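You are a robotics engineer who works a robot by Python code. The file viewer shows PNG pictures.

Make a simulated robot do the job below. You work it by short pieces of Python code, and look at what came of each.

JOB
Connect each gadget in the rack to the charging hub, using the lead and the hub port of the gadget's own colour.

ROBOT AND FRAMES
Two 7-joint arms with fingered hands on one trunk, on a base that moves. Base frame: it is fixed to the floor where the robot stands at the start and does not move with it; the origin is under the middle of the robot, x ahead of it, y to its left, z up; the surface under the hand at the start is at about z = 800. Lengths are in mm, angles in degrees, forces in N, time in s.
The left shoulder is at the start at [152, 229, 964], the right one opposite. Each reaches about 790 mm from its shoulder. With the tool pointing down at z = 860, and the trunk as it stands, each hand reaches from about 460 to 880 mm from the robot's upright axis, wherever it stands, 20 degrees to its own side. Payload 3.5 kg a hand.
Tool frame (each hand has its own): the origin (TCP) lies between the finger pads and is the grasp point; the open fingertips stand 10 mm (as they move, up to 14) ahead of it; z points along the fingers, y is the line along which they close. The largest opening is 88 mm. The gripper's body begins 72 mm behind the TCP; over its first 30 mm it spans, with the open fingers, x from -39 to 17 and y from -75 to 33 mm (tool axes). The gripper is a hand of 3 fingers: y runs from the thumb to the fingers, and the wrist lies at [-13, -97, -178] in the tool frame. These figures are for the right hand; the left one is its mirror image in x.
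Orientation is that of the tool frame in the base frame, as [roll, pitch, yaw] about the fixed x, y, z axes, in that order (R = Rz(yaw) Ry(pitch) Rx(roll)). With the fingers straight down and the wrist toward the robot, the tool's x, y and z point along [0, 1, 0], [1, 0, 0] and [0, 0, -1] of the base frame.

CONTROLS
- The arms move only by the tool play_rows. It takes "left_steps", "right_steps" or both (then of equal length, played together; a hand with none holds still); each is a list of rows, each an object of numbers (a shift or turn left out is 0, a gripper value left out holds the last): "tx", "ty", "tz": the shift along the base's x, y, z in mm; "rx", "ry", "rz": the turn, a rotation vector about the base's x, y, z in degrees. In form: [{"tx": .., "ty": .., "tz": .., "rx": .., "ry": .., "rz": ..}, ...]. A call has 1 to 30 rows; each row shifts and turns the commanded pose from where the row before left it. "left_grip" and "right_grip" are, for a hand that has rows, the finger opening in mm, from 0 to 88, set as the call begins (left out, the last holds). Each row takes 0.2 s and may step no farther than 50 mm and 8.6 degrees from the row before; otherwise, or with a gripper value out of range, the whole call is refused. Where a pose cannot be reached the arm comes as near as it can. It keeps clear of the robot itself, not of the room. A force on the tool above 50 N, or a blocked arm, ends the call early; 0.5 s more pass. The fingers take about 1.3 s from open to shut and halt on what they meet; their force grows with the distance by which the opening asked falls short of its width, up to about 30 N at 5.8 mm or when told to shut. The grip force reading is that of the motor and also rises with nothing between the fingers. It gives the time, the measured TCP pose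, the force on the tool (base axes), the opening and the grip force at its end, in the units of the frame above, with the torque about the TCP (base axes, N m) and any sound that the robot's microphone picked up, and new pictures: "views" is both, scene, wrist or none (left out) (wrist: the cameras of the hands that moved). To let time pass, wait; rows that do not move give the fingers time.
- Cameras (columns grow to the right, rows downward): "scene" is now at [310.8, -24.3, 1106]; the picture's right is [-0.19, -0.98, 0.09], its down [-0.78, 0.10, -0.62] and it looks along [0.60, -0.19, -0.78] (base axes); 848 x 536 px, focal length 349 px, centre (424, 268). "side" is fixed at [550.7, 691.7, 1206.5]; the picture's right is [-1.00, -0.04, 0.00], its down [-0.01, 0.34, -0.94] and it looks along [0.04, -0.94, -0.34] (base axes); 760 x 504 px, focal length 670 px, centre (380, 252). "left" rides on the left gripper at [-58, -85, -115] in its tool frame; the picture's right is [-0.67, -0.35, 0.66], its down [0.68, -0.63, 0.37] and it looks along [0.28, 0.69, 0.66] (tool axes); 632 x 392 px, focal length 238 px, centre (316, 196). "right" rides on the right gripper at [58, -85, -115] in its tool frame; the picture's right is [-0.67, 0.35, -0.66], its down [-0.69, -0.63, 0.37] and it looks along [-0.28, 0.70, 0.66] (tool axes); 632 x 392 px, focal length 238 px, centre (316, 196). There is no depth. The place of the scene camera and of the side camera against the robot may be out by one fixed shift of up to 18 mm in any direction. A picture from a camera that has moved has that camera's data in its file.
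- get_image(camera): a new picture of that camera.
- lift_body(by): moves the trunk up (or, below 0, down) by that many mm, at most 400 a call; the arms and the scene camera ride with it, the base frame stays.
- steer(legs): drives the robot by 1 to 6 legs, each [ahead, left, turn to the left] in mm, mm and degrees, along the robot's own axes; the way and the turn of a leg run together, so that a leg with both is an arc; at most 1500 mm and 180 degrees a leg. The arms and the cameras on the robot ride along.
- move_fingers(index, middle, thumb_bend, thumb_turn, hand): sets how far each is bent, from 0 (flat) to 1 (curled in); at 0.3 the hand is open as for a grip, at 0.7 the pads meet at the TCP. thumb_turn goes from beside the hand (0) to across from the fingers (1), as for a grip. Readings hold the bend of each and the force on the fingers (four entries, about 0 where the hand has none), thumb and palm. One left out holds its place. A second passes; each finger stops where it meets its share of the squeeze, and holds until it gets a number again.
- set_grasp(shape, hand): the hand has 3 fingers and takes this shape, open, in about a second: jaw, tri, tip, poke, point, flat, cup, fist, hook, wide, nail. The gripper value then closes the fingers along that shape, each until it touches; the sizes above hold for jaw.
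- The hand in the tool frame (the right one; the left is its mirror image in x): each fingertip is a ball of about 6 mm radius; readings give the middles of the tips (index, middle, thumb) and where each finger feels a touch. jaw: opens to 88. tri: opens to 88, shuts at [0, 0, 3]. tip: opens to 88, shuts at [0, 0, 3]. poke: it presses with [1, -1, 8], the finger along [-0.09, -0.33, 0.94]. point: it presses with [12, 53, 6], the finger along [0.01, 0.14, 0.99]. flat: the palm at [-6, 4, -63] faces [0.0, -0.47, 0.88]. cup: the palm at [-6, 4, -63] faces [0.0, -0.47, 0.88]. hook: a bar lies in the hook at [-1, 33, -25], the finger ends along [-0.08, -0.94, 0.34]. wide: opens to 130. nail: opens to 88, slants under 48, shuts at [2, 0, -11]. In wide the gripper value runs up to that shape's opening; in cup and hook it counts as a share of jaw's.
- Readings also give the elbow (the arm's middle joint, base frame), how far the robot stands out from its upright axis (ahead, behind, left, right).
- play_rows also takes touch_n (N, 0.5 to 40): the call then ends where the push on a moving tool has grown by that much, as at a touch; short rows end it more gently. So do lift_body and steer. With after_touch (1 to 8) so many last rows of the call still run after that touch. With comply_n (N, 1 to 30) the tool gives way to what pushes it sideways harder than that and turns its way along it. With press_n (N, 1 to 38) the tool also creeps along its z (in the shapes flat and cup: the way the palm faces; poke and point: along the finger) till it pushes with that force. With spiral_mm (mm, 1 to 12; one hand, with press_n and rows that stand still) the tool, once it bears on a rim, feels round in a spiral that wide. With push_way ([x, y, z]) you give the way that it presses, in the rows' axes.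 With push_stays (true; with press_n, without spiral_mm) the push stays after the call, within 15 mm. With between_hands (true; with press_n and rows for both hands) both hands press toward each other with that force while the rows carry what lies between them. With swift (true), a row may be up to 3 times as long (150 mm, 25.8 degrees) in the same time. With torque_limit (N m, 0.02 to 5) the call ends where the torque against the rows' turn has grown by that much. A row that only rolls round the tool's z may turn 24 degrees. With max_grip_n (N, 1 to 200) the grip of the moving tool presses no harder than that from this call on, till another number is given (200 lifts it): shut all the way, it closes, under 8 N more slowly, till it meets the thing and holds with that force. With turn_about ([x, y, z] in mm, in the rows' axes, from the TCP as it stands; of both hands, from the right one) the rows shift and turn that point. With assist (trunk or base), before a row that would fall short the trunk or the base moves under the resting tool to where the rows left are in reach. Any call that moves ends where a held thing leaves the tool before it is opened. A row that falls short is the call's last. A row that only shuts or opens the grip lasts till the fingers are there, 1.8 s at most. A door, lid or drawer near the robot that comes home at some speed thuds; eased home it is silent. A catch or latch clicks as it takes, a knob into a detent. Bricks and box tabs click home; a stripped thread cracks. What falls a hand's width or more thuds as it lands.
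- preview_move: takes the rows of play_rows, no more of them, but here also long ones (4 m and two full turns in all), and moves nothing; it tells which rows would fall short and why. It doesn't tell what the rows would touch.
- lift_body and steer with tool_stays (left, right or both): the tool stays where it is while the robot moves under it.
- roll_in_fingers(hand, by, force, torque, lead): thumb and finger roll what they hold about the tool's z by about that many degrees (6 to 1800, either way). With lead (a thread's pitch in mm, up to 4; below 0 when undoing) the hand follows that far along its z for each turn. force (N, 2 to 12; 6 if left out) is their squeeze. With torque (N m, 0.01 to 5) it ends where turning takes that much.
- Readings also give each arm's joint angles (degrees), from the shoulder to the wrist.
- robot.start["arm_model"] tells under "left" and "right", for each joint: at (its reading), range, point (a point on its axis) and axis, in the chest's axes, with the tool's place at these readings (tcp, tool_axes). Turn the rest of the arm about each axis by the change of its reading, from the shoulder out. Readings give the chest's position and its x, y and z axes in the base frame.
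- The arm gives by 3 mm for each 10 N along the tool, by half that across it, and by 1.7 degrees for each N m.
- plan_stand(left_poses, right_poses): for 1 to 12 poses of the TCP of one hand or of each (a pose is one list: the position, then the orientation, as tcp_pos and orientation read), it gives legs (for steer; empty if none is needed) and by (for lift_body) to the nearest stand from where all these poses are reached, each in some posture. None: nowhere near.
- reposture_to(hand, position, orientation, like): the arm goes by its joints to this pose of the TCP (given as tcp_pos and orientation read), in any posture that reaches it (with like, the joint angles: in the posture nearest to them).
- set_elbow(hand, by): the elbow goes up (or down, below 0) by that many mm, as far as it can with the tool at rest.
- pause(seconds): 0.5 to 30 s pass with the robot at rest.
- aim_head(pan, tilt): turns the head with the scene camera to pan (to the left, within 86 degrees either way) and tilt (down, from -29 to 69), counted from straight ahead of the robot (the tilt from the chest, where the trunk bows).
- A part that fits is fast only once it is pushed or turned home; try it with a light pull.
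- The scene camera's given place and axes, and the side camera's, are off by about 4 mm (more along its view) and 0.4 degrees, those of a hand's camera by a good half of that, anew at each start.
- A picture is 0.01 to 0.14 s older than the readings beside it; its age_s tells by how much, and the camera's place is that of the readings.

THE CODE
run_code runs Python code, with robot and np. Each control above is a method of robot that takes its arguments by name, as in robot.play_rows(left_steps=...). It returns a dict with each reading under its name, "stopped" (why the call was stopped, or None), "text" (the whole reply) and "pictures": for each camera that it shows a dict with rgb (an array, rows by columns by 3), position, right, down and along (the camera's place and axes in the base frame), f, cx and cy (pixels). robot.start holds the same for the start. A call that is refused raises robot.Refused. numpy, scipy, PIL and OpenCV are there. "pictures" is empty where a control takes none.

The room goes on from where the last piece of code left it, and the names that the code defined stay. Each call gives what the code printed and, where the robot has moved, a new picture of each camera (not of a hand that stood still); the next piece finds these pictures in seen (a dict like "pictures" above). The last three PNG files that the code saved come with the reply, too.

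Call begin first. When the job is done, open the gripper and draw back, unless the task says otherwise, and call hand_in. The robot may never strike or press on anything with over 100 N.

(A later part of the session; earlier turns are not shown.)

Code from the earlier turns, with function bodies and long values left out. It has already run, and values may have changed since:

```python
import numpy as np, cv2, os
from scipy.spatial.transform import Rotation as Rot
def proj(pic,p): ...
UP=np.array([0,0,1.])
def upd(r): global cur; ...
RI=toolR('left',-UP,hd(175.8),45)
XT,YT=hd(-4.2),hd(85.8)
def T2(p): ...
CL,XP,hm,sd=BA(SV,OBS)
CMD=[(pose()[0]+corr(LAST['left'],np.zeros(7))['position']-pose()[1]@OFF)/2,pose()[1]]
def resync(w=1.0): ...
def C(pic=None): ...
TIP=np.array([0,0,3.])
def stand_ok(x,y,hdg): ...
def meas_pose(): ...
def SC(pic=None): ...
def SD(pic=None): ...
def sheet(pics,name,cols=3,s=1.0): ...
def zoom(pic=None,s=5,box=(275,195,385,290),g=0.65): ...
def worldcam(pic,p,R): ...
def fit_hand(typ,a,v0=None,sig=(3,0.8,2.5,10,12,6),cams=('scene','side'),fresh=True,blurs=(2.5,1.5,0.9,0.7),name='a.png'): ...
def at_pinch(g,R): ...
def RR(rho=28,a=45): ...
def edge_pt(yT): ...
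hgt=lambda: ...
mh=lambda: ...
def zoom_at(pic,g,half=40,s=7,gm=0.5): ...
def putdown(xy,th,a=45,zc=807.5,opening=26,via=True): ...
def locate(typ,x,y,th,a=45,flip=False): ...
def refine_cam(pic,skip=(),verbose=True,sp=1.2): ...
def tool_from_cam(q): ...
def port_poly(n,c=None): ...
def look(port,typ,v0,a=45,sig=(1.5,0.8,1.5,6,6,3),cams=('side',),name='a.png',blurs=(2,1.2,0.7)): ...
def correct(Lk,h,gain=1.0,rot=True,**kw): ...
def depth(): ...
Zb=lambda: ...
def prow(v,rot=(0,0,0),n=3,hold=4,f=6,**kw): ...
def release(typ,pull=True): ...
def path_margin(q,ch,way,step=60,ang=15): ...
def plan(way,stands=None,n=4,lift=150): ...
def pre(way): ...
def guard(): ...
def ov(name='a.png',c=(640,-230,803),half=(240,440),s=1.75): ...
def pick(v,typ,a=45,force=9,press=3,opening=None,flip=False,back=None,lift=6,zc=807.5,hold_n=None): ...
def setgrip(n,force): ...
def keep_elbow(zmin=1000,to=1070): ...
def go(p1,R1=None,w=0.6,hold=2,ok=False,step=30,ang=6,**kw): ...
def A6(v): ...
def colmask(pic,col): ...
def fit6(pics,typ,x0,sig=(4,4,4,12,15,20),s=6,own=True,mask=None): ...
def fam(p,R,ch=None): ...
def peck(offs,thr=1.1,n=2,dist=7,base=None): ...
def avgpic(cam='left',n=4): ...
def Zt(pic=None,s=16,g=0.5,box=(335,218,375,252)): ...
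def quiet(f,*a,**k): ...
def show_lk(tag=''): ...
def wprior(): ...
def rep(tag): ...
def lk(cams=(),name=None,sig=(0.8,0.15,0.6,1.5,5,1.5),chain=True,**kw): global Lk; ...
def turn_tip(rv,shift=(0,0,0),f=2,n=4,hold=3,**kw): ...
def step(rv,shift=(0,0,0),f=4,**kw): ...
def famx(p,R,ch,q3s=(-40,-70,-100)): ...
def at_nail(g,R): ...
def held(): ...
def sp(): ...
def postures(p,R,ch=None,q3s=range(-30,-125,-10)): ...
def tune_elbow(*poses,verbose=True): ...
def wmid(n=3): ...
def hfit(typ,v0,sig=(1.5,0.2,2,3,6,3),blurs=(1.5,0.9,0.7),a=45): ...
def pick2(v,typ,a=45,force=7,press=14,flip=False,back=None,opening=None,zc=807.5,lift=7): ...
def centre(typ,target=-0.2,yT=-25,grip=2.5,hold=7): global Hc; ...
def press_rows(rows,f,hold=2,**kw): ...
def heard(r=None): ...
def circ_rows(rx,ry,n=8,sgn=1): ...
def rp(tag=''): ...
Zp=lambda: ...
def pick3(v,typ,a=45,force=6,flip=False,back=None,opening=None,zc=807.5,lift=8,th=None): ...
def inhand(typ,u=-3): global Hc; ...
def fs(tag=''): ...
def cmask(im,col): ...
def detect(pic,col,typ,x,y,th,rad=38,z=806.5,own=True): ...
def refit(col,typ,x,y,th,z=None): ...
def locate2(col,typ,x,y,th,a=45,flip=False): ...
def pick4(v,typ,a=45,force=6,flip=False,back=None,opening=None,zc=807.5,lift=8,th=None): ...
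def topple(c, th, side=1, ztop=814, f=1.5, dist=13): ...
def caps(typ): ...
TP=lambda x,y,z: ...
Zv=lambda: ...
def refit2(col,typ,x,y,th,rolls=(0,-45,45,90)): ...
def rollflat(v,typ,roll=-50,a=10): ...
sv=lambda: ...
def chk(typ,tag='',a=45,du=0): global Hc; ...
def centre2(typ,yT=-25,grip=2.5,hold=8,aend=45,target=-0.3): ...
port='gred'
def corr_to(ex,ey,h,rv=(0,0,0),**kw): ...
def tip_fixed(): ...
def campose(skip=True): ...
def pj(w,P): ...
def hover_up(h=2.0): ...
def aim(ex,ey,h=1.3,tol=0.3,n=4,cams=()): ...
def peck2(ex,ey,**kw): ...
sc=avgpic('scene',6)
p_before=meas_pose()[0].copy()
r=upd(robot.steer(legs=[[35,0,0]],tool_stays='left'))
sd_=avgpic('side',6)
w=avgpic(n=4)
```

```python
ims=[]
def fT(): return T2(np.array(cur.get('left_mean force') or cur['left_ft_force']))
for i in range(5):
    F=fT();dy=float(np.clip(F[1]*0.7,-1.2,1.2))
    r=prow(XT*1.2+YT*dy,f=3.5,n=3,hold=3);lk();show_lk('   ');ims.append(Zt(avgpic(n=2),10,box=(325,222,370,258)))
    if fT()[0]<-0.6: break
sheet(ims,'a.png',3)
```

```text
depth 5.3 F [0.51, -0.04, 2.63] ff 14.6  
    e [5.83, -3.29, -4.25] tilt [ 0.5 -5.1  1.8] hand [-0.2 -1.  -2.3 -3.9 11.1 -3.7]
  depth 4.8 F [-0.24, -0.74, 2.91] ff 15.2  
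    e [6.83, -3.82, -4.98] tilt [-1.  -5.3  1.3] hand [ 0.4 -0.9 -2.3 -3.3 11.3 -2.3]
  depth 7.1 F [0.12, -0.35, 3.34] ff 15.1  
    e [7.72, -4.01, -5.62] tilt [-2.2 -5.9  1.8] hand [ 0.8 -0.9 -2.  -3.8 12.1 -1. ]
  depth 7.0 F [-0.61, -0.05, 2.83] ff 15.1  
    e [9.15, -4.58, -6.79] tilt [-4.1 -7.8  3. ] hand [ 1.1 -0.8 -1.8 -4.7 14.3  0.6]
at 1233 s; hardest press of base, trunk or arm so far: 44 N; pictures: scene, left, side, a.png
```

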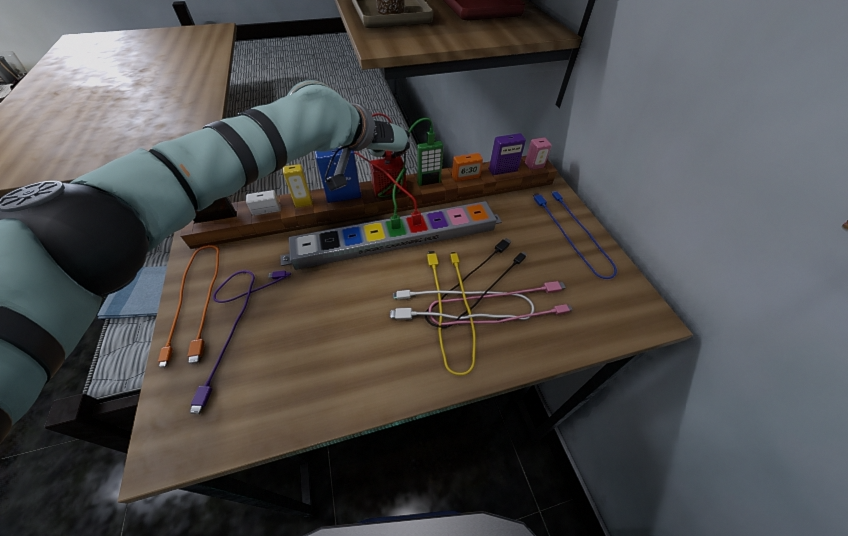

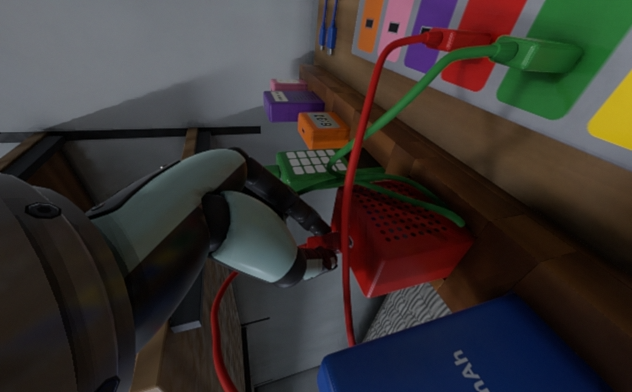

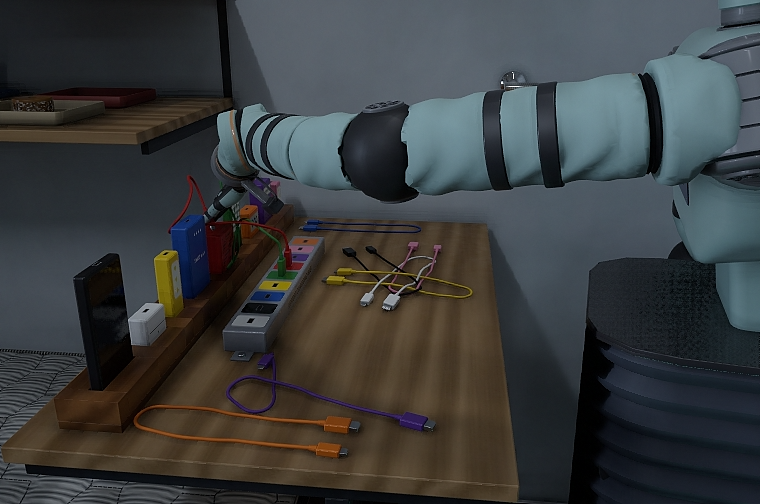

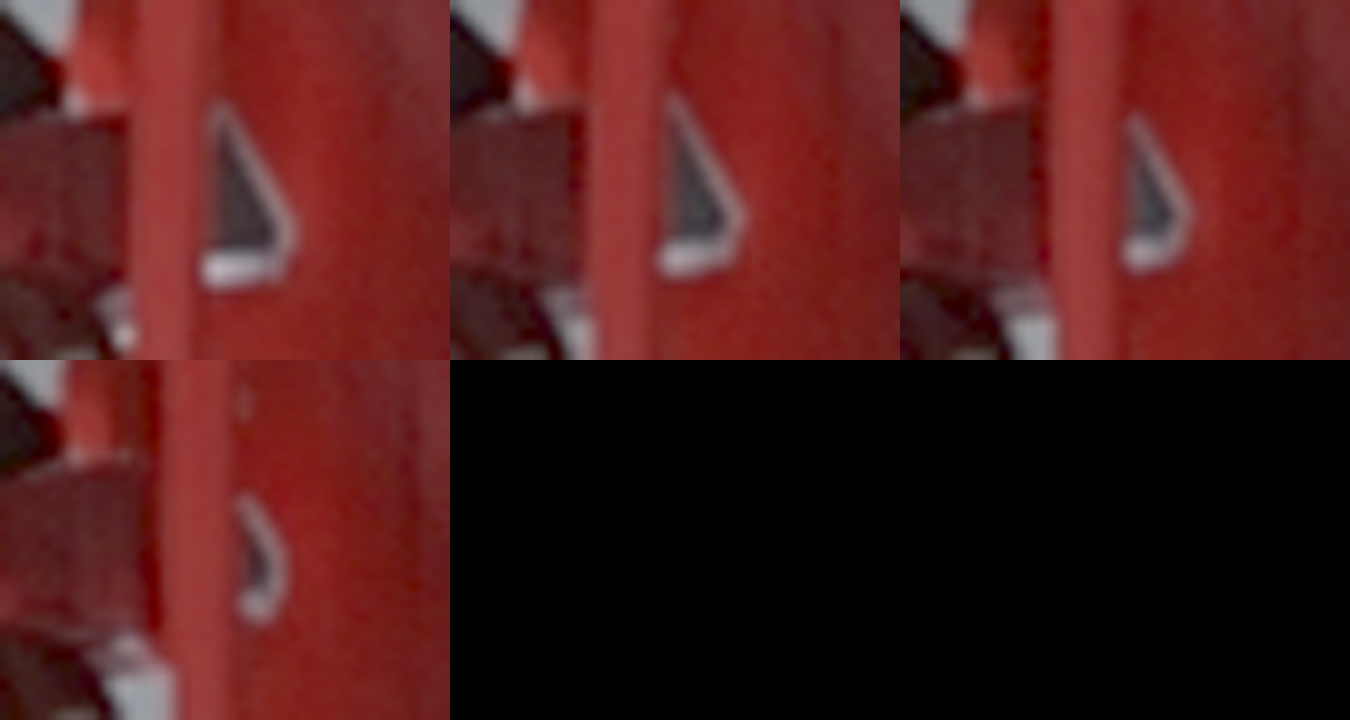

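```python
sd_=avgpic('side',6);w=avgpic(n=4);sc=avgpic('scene',6)
print(cur['left_tcp_pos'],cur['left_fingertips'],cur['left_touch'],heard())
sheet([zoom(sd_,10,(185,185,250,260),0.6),zoom(w,3,(280,140,500,340),0.6),zoom(sc,9,(355,125,425,205),0.6),zoom(w,10,(295,215,365,275),0.5)],'a.png',2)
```

```text
[833.7, -265.3, 908.6] [[-0.8, 8.4, 4.6], [7.3, -2.4, -49.7], [4.7, -11.5, 1.9]] [[0.1, 5.4, 3.1], None, [3.3, -6.9, 1.0]] []
at 1233 s; hardest press of base, trunk or arm so far: 44 N; pictures: a.png
```

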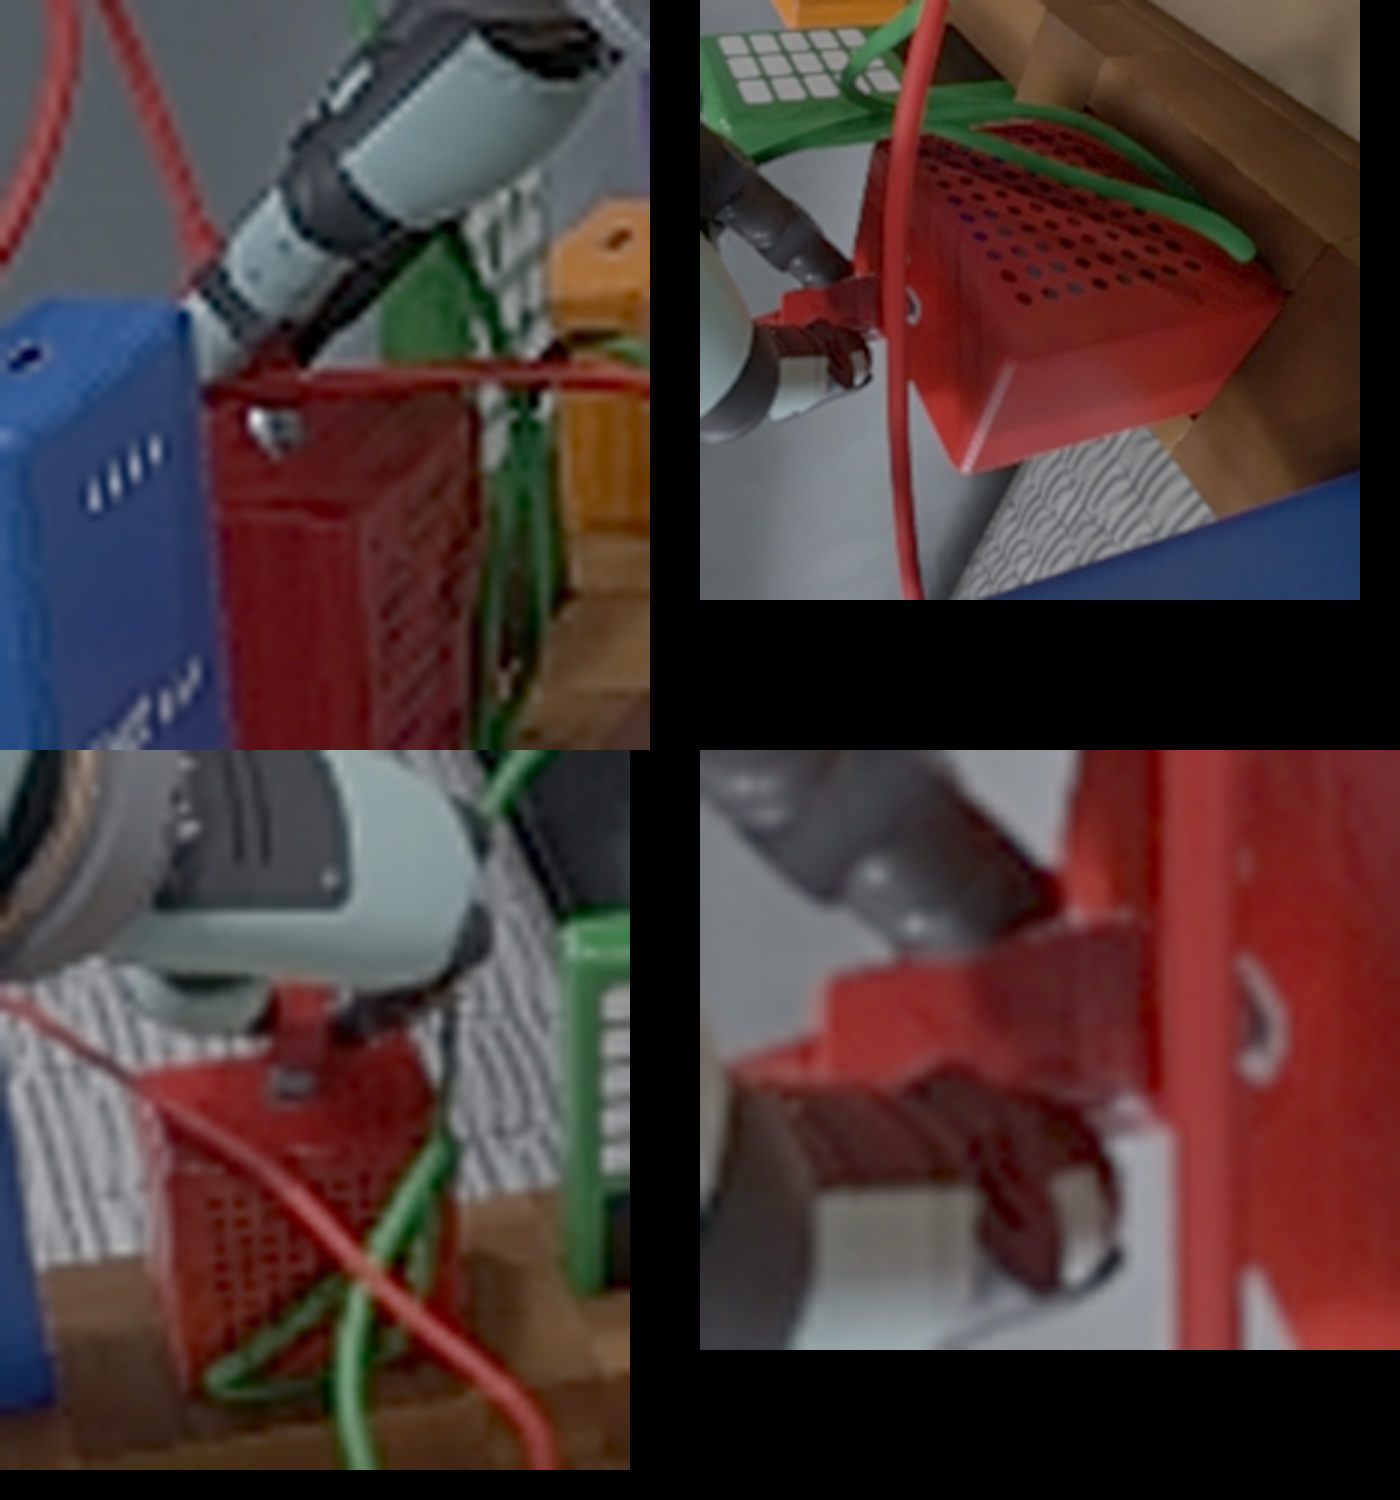

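```python
S_=SD(sd_);K_=SC(sc);Wc=C(w);Wc['position']=(Wc['position']+worldcam(Wc,*meas_pose())['position'])/2;Wc,n=refine_cam(Wc,skip=(port,))
for q in (S_,K_,Wc): print(proj(q,XP[port]),proj(q,XP[port]+XT*4),proj(q,XP[port]+YT*4))
p,R=tool_from_cam(Wc);print('pinch',T2(p+R@TIP-XP[port]))
ims2=[]
for pit in (-10,):
    L2=look(port,'C',np.array([1.0,-0.8,-1.5,-2,pit,-4]),sig=(1.5,0.3,1.5,4,10,4),cams=('side','scene'),name='a.png')
```

```text
cam fix [-0.1 -0.8 -0.1] 3 rms 0.03
[213.6 228.8] [211.  228.7] [212.6 229.6]
[388.7 162.6] [388.2 161.4] [386.6 162.9]
[347.9 238.6] [346.7 242.8] [350.5 243.4]
pinch [ 5.  -4.5 11.5]
cam fix [ 0.  -0.4 -0.7] 3 rms 0.02
hand [-0.5 -0.9 -2.1 -9.6  1.4 -5.4] shift [ 0.1  0.2 -0.1] | tip-port (x,y,z) [5.63, -2.68, -5.39] tilt [3.2 4.5 7.2] tool-cmd [ 0.  -0.2 -1.6]
at 1233 s; hardest press of base, trunk or arm so far: 44 N; pictures: a.png
```

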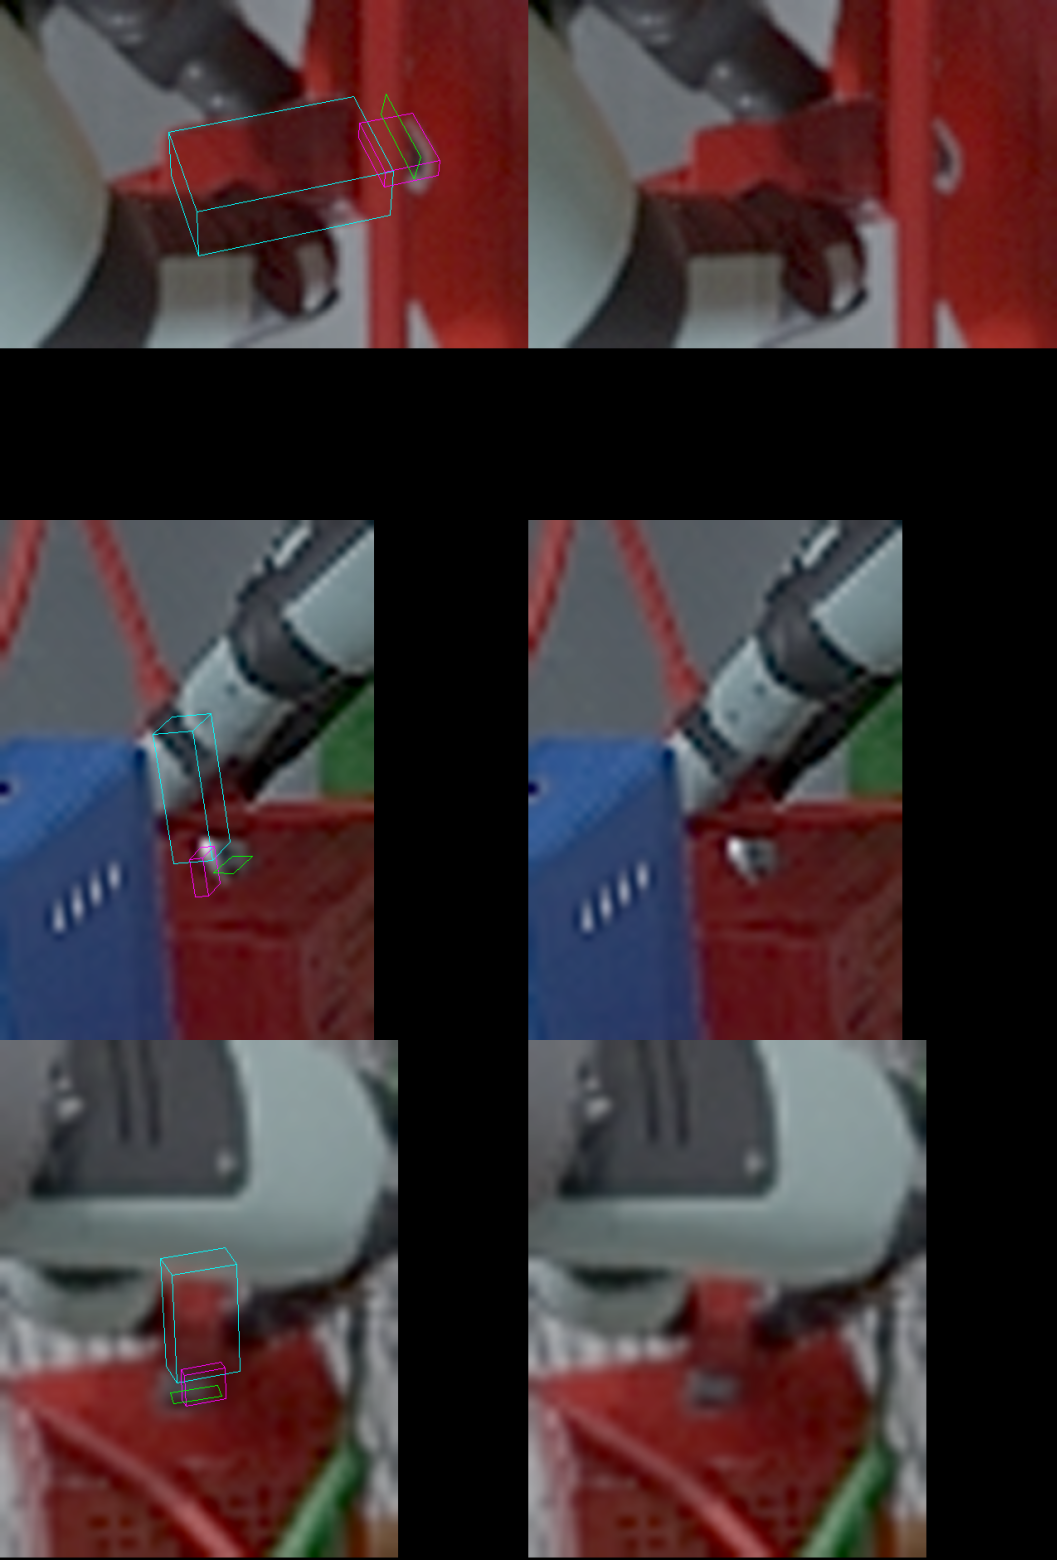

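```python
ims=[]
def views2():
    return [Zt(avgpic(n=2),7,box=(295,215,365,270)),zoom(avgpic('side',3),8,(190,190,240,238),0.6)]
print(np.degrees(Rot.from_matrix(CMD[1]@RI.T).as_rotvec()))
for i in range(3):
    r=prow(-XT*1.6+YT*1.4,rot=-YT*1.5,f=2.5,n=4,hold=3);rp();print(cur['left_fingertips']);ims+=views2()
sheet(ims,'a.png',2)
```

```text
[-2.6  6.2 -2.1]
  depth 5.5 F [0.28, -1.12, 3.66] ff 15.2  
 pinch-port [ 3.7 -4.2 12.3] 3 read [ 2.6 -4.2 12.6] F [ 0.4 -1.1  3.7] ff 15.2 
[[-0.8, 8.4, 4.6], [7.3, -2.4, -49.7], [4.7, -11.5, 1.9]]
  depth 4.9 F [0.3, -2.11, 3.23] ff 15.7  
 pinch-port [ 2.1 -2.4 13.5] 3 read [ 1.8 -2.2 13.2] F [ 0.5 -2.1  3.2] ff 15.7 
[[-0.8, 8.4, 4.6], [7.3, -2.4, -49.7], [4.7, -11.5, 1.9]]
  depth 4.7 F [0.8, -2.81, 2.59] ff 15.7  
 pinch-port [ 0.3 -1.5 14.2] 3 read [-0.4 -0.6 13.5] F [ 1.  -2.7  2.6] ff 15.7 
[[-0.8, 8.4, 4.6], [7.3, -2.4, -49.7], [4.3, -10.8, 2.5]]
at 1238 s; hardest press of base, trunk or arm so far: 44 N; pictures: scene, left, side, a.png
```

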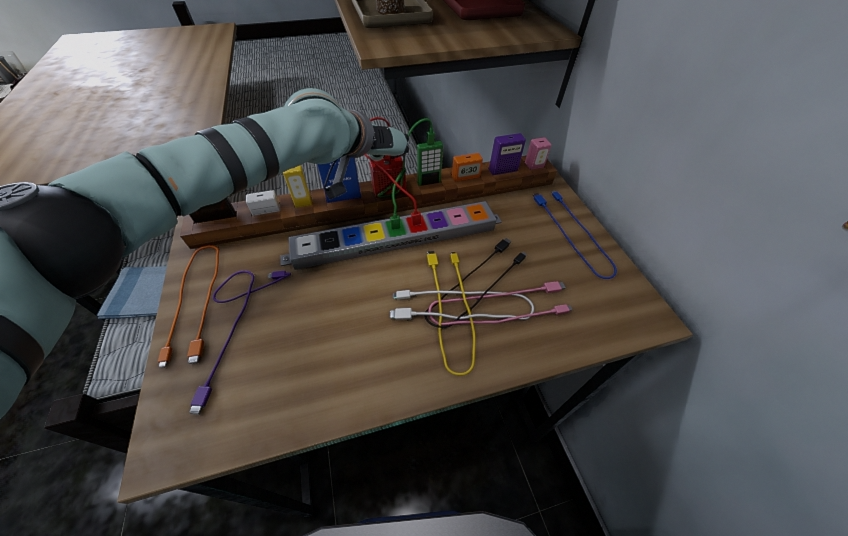

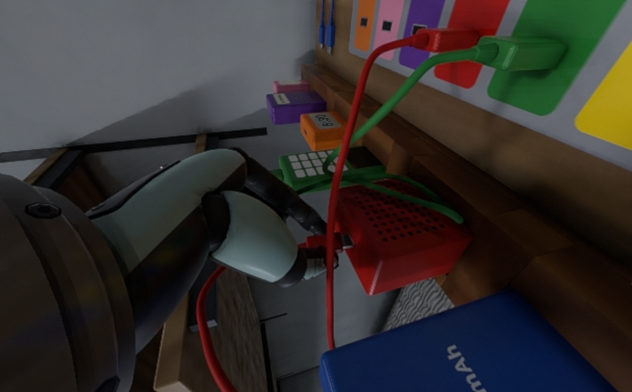

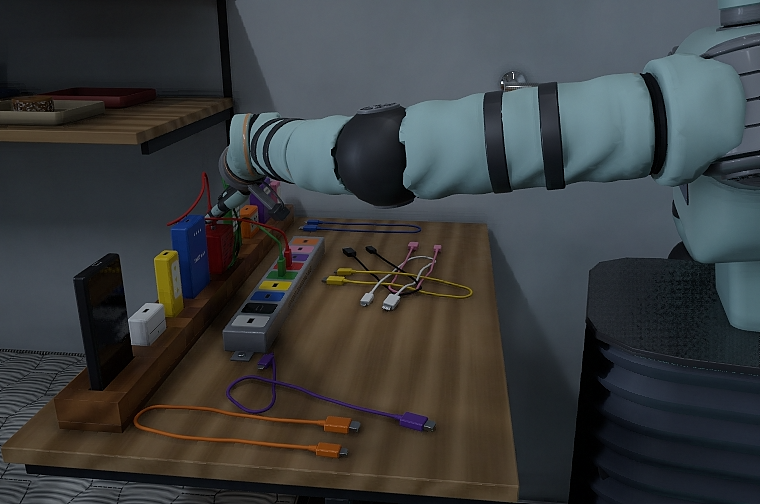

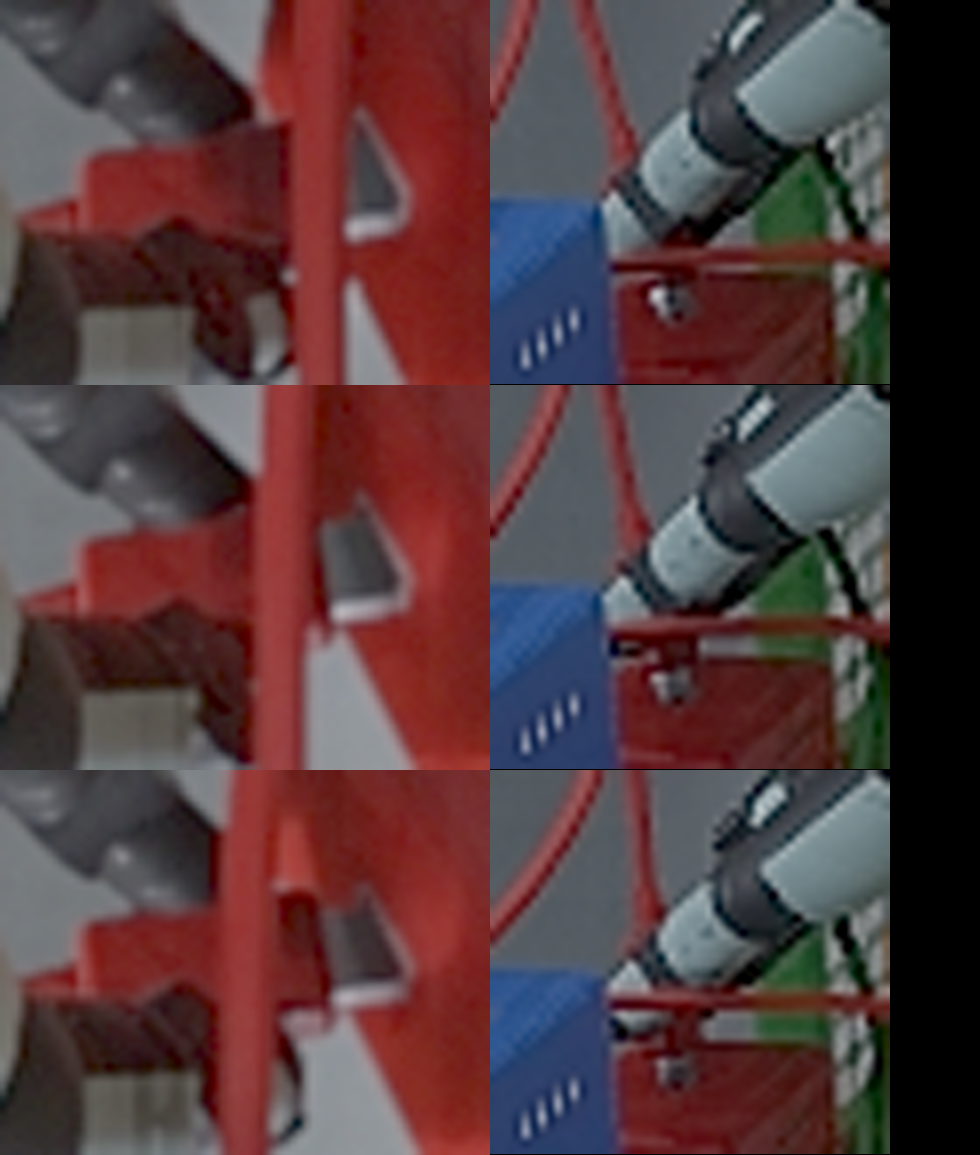

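```python
ims=[]
for i in range(2):
    r=prow(YT*0.3+XT*0.2,rot=-XT*3,f=3.5,n=3,hold=3);rp();ims+=views2()
r=press_rows(circ_rows(0.8,0.8,n=4),5,hold=3);rp();ims+=views2()
sheet(ims,'a.png',2)
```

```text
depth 3.8 F [0.14, -2.68, 3.56] ff 15.8  
 pinch-port [ 0.8 -0.8 14.4] 3 read [ 0.3 -0.9 14.4] F [ 0.3 -2.7  3.6] ff 15.8 
  depth 3.8 F [-0.09, -1.63, 3.79] ff 15.7  
 pinch-port [ 0.8 -0.3 14.8] 2 read [-0.1 -0.3 14.5] F [ 0.  -1.6  3.8] ff 15.7 
 pinch-port [ 1.4 -0.2 14. ] 2 read [ 0.5  0.1 14. ] F [ 0.4 -2.5  4.9] ff 15.7
at 1243 s; hardest press of base, trunk or arm so far: 44 N; pictures: scene, left, side, a.png
```

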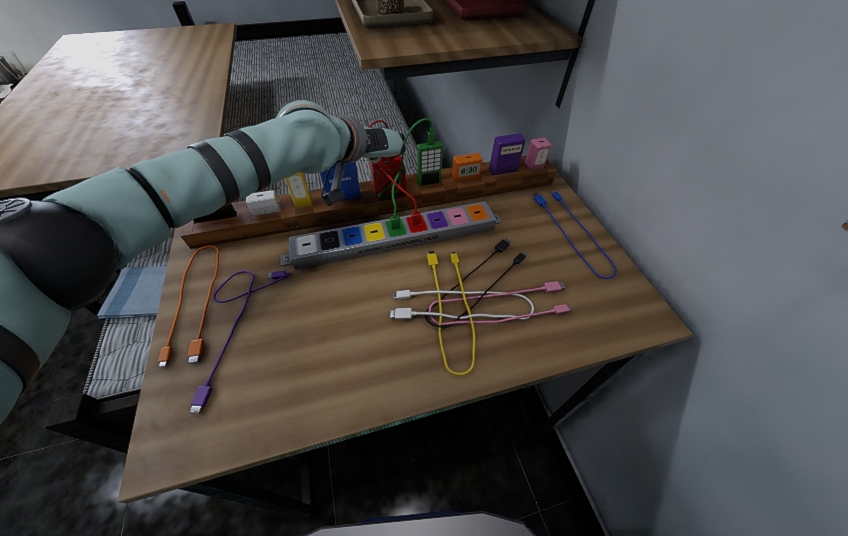

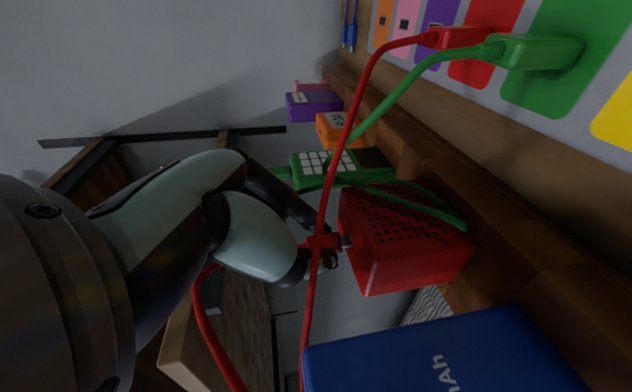

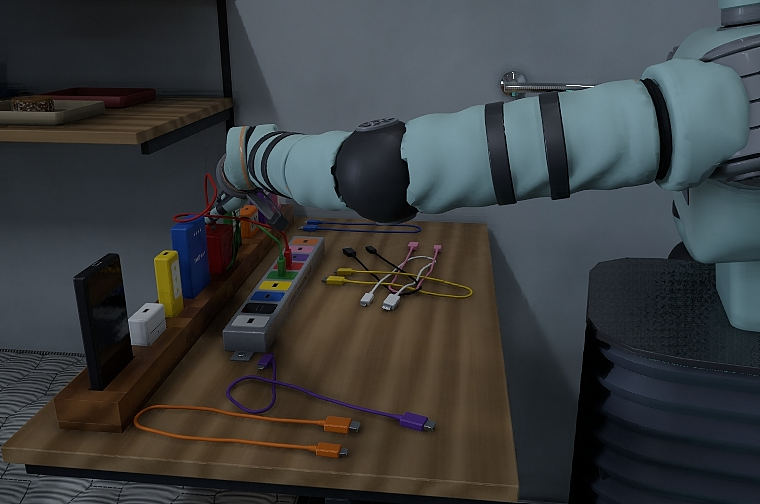

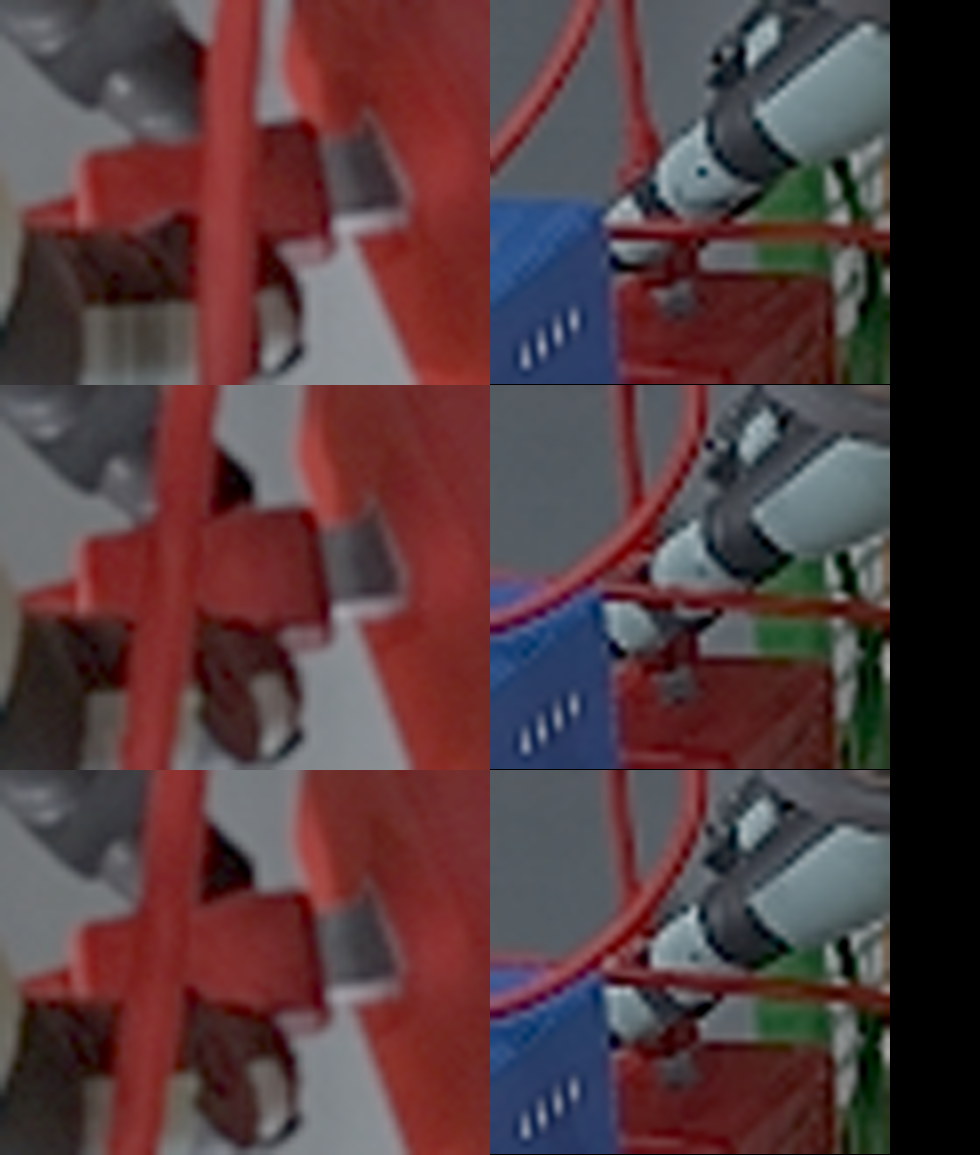

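```python
L2=look(port,'C',np.array([-1.0,-0.8,-1.5,-2,-3,-8]),sig=(1.5,0.3,1.5,4,8,6),cams=('side','scene'),name='a.png')
```

```text
cam fix [ 0.9 -0.1 -0.1] 2 rms 0.01
hand [ -2.2  -0.6  -2.   -2.5  -3.  -10.8] shift [-0.   0.1 -0.1] | tip-port (x,y,z) [2.04, 1.24, -1.15] tilt [ 1.9  4.1 -0.4] tool-cmd [ 0.5 -0.7  0.7]
at 1243 s; hardest press of base, trunk or arm so far: 44 N; pictures: a.png
```

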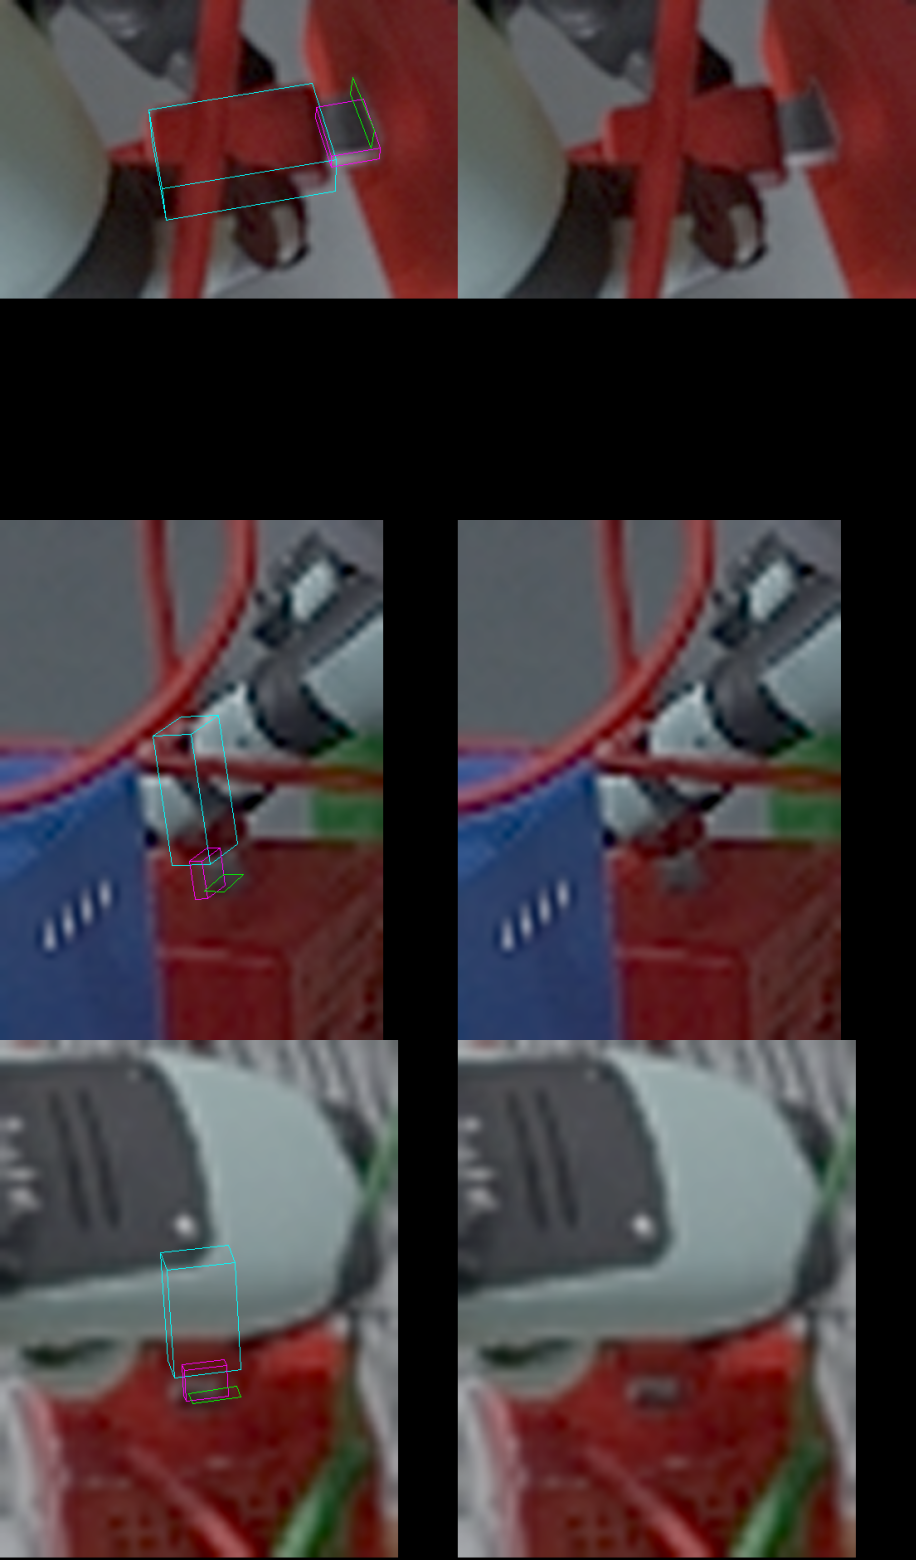

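```python
ims=[]
for i in range(2):
    r=prow(-YT*0.5,rot=-XT*2.5,f=3,n=3,hold=3);rp();print(cur['left_fingertips'],cur['left_finger forces']);ims+=views2()
r=press_rows(circ_rows(1.2,1.0,n=6),4,hold=3);rp();ims+=views2()
sheet(ims,'a.png',2)
```

```text
depth 3.0 F [0.21, -1.32, 3.47] ff 15.4  
 pinch-port [ 1.1 -0.6 14.3] 2 read [ 1.4 -0.8 15.3] F [ 0.3 -1.3  3.5] ff 15.4 
[[-0.8, 8.4, 4.6], [7.3, -2.4, -49.7], [3.3, -10.7, 1.7]] [15.4, 0.0, 0.0, 0.0, 14.7, 0.1]
  depth 3.7 F [1.09, 0.24, 2.86] ff 14.7  
 pinch-port [ 1.3 -1.1 14.3] 2 read [ 1.4 -1.  14.6] F [1.1 0.3 2.9] ff 14.7 
[[-0.8, 8.4, 4.6], [7.3, -2.4, -49.7], [5.0, -11.5, 1.3]] [14.7, 0.1, 0.0, 0.0, 15.4, 0.1]
 pinch-port [ 1.7 -0.7 13.5] 2 read [ 0.8 -1.1 14.3] F [ 0.6 -0.4  3.6] ff 15.0
at 1248 s; hardest press of base, trunk or arm so far: 44 N; pictures: scene, left, side, a.png
```

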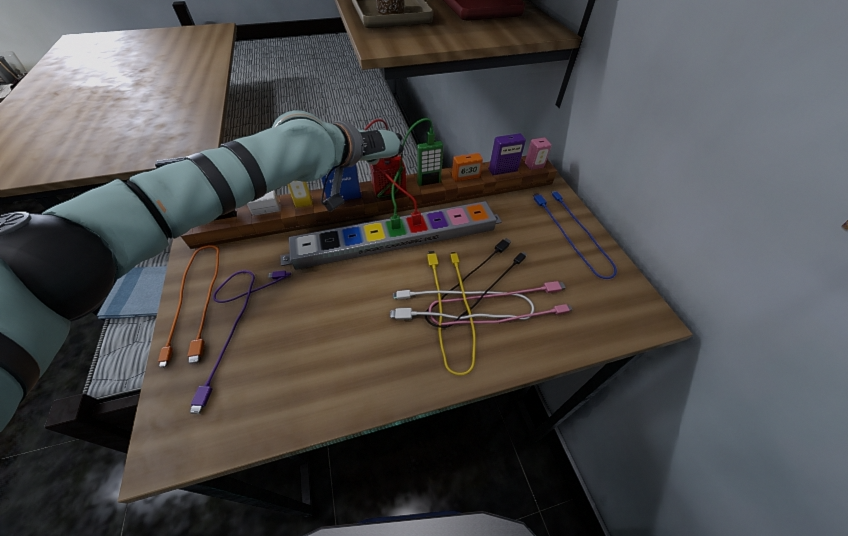

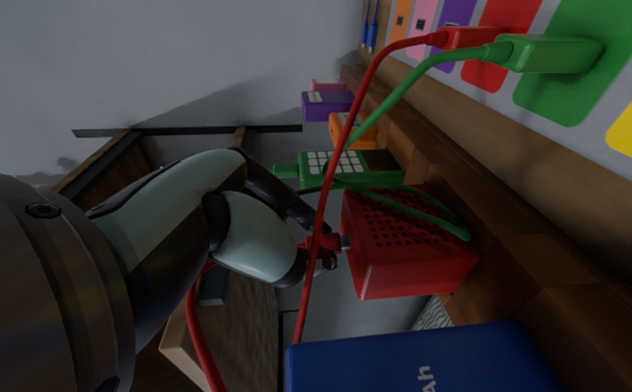

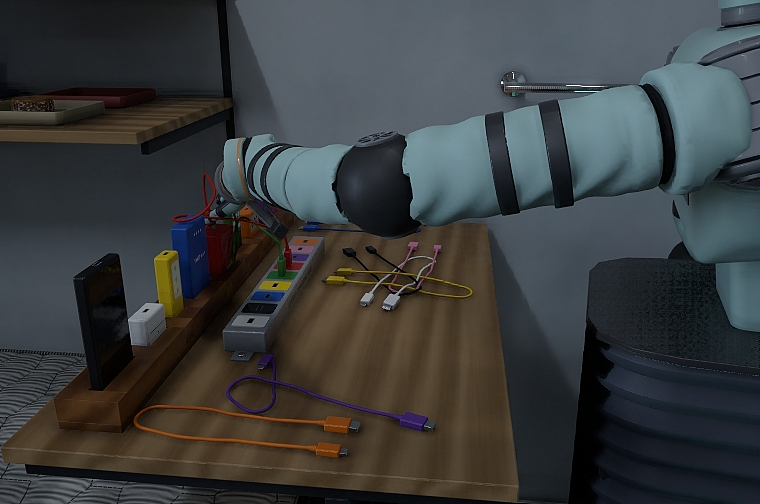

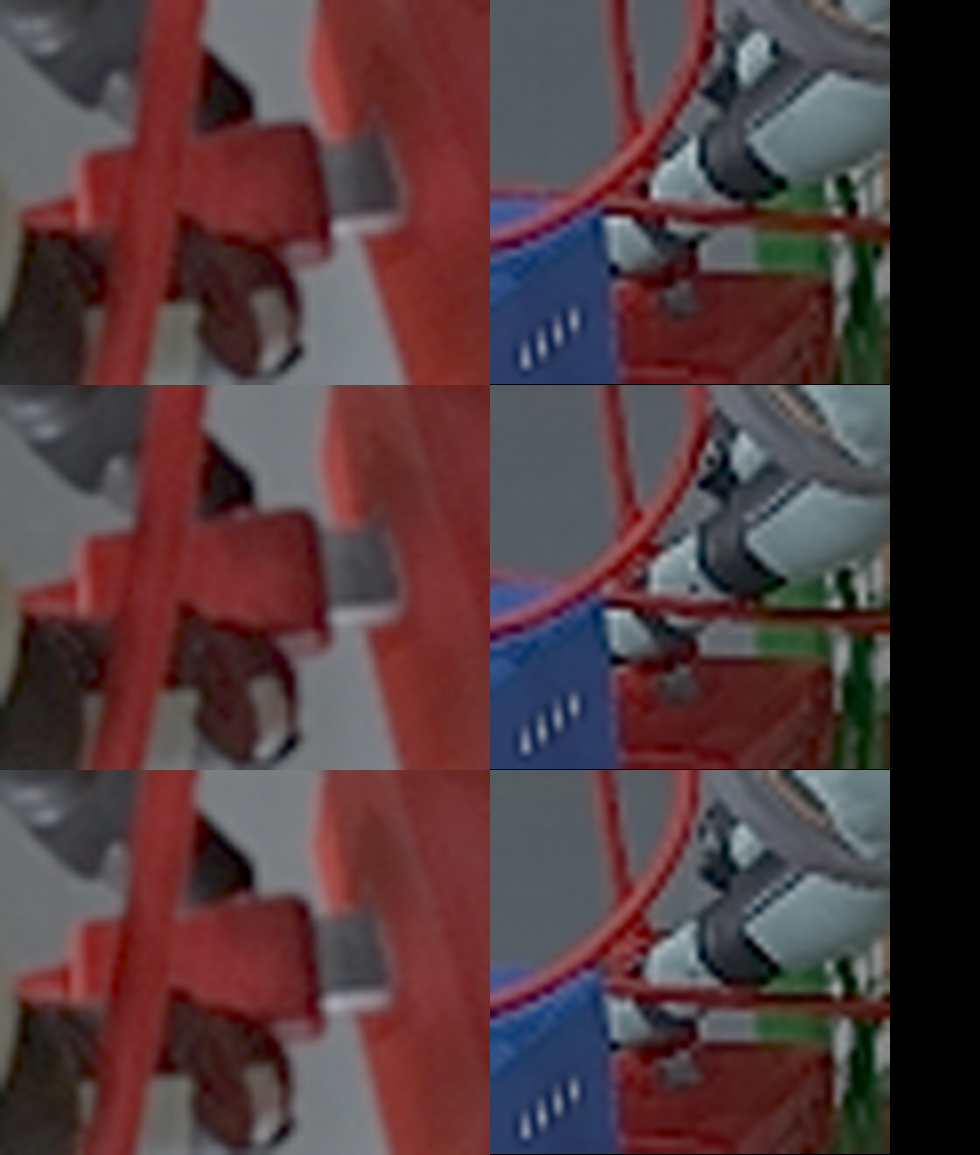

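```python
ims=[]
r=prow(-XT*1.3+YT*0.3,f=4,n=3,hold=3);rp();ims+=views2()
r=prow([0,0,0],rot=UP*5,f=4,n=3,hold=3);rp();ims+=views2()
r=prow([0,0,0],rot=-UP*9,f=4,n=4,hold=3);rp();ims+=views2()
r=prow([0,0,0],rot=UP*4,f=4,n=3,hold=3);rp();ims+=views2()
sheet(ims,'a.png',4)
```

```text
depth 4.7 F [0.58, -0.57, 4.06] ff 14.9  
 pinch-port [ 0.6 -1.4 13.3] 2 read [ 0.7 -1.5 13.6] F [ 0.6 -0.5  4.1] ff 14.9 
  depth 3.7 F [0.65, -0.76, 3.54] ff 14.8  
 pinch-port [ 0.5  0.6 14.7] 1 read [-0.3 -0.1 14.6] F [ 0.7 -0.7  3.5] ff 14.8 
  depth 4.7 F [0.73, -0.77, 4.52] ff 14.9  
 pinch-port [ 0.2 -1.  13.1] 2 read [-0.8 -1.4 13.6] F [ 0.8 -0.7  4.5] ff 14.9 
  depth 4.7 F [0.52, -0.65, 3.25] ff 15.3  
 pinch-port [ 0.1 -0.4 13.2] 2 read [-0.4 -0.7 13.6] F [ 0.6 -0.6  3.2] ff 15.3
at 1254 s; hardest press of base, trunk or arm so far: 44 N; pictures: scene, side, a.png
```

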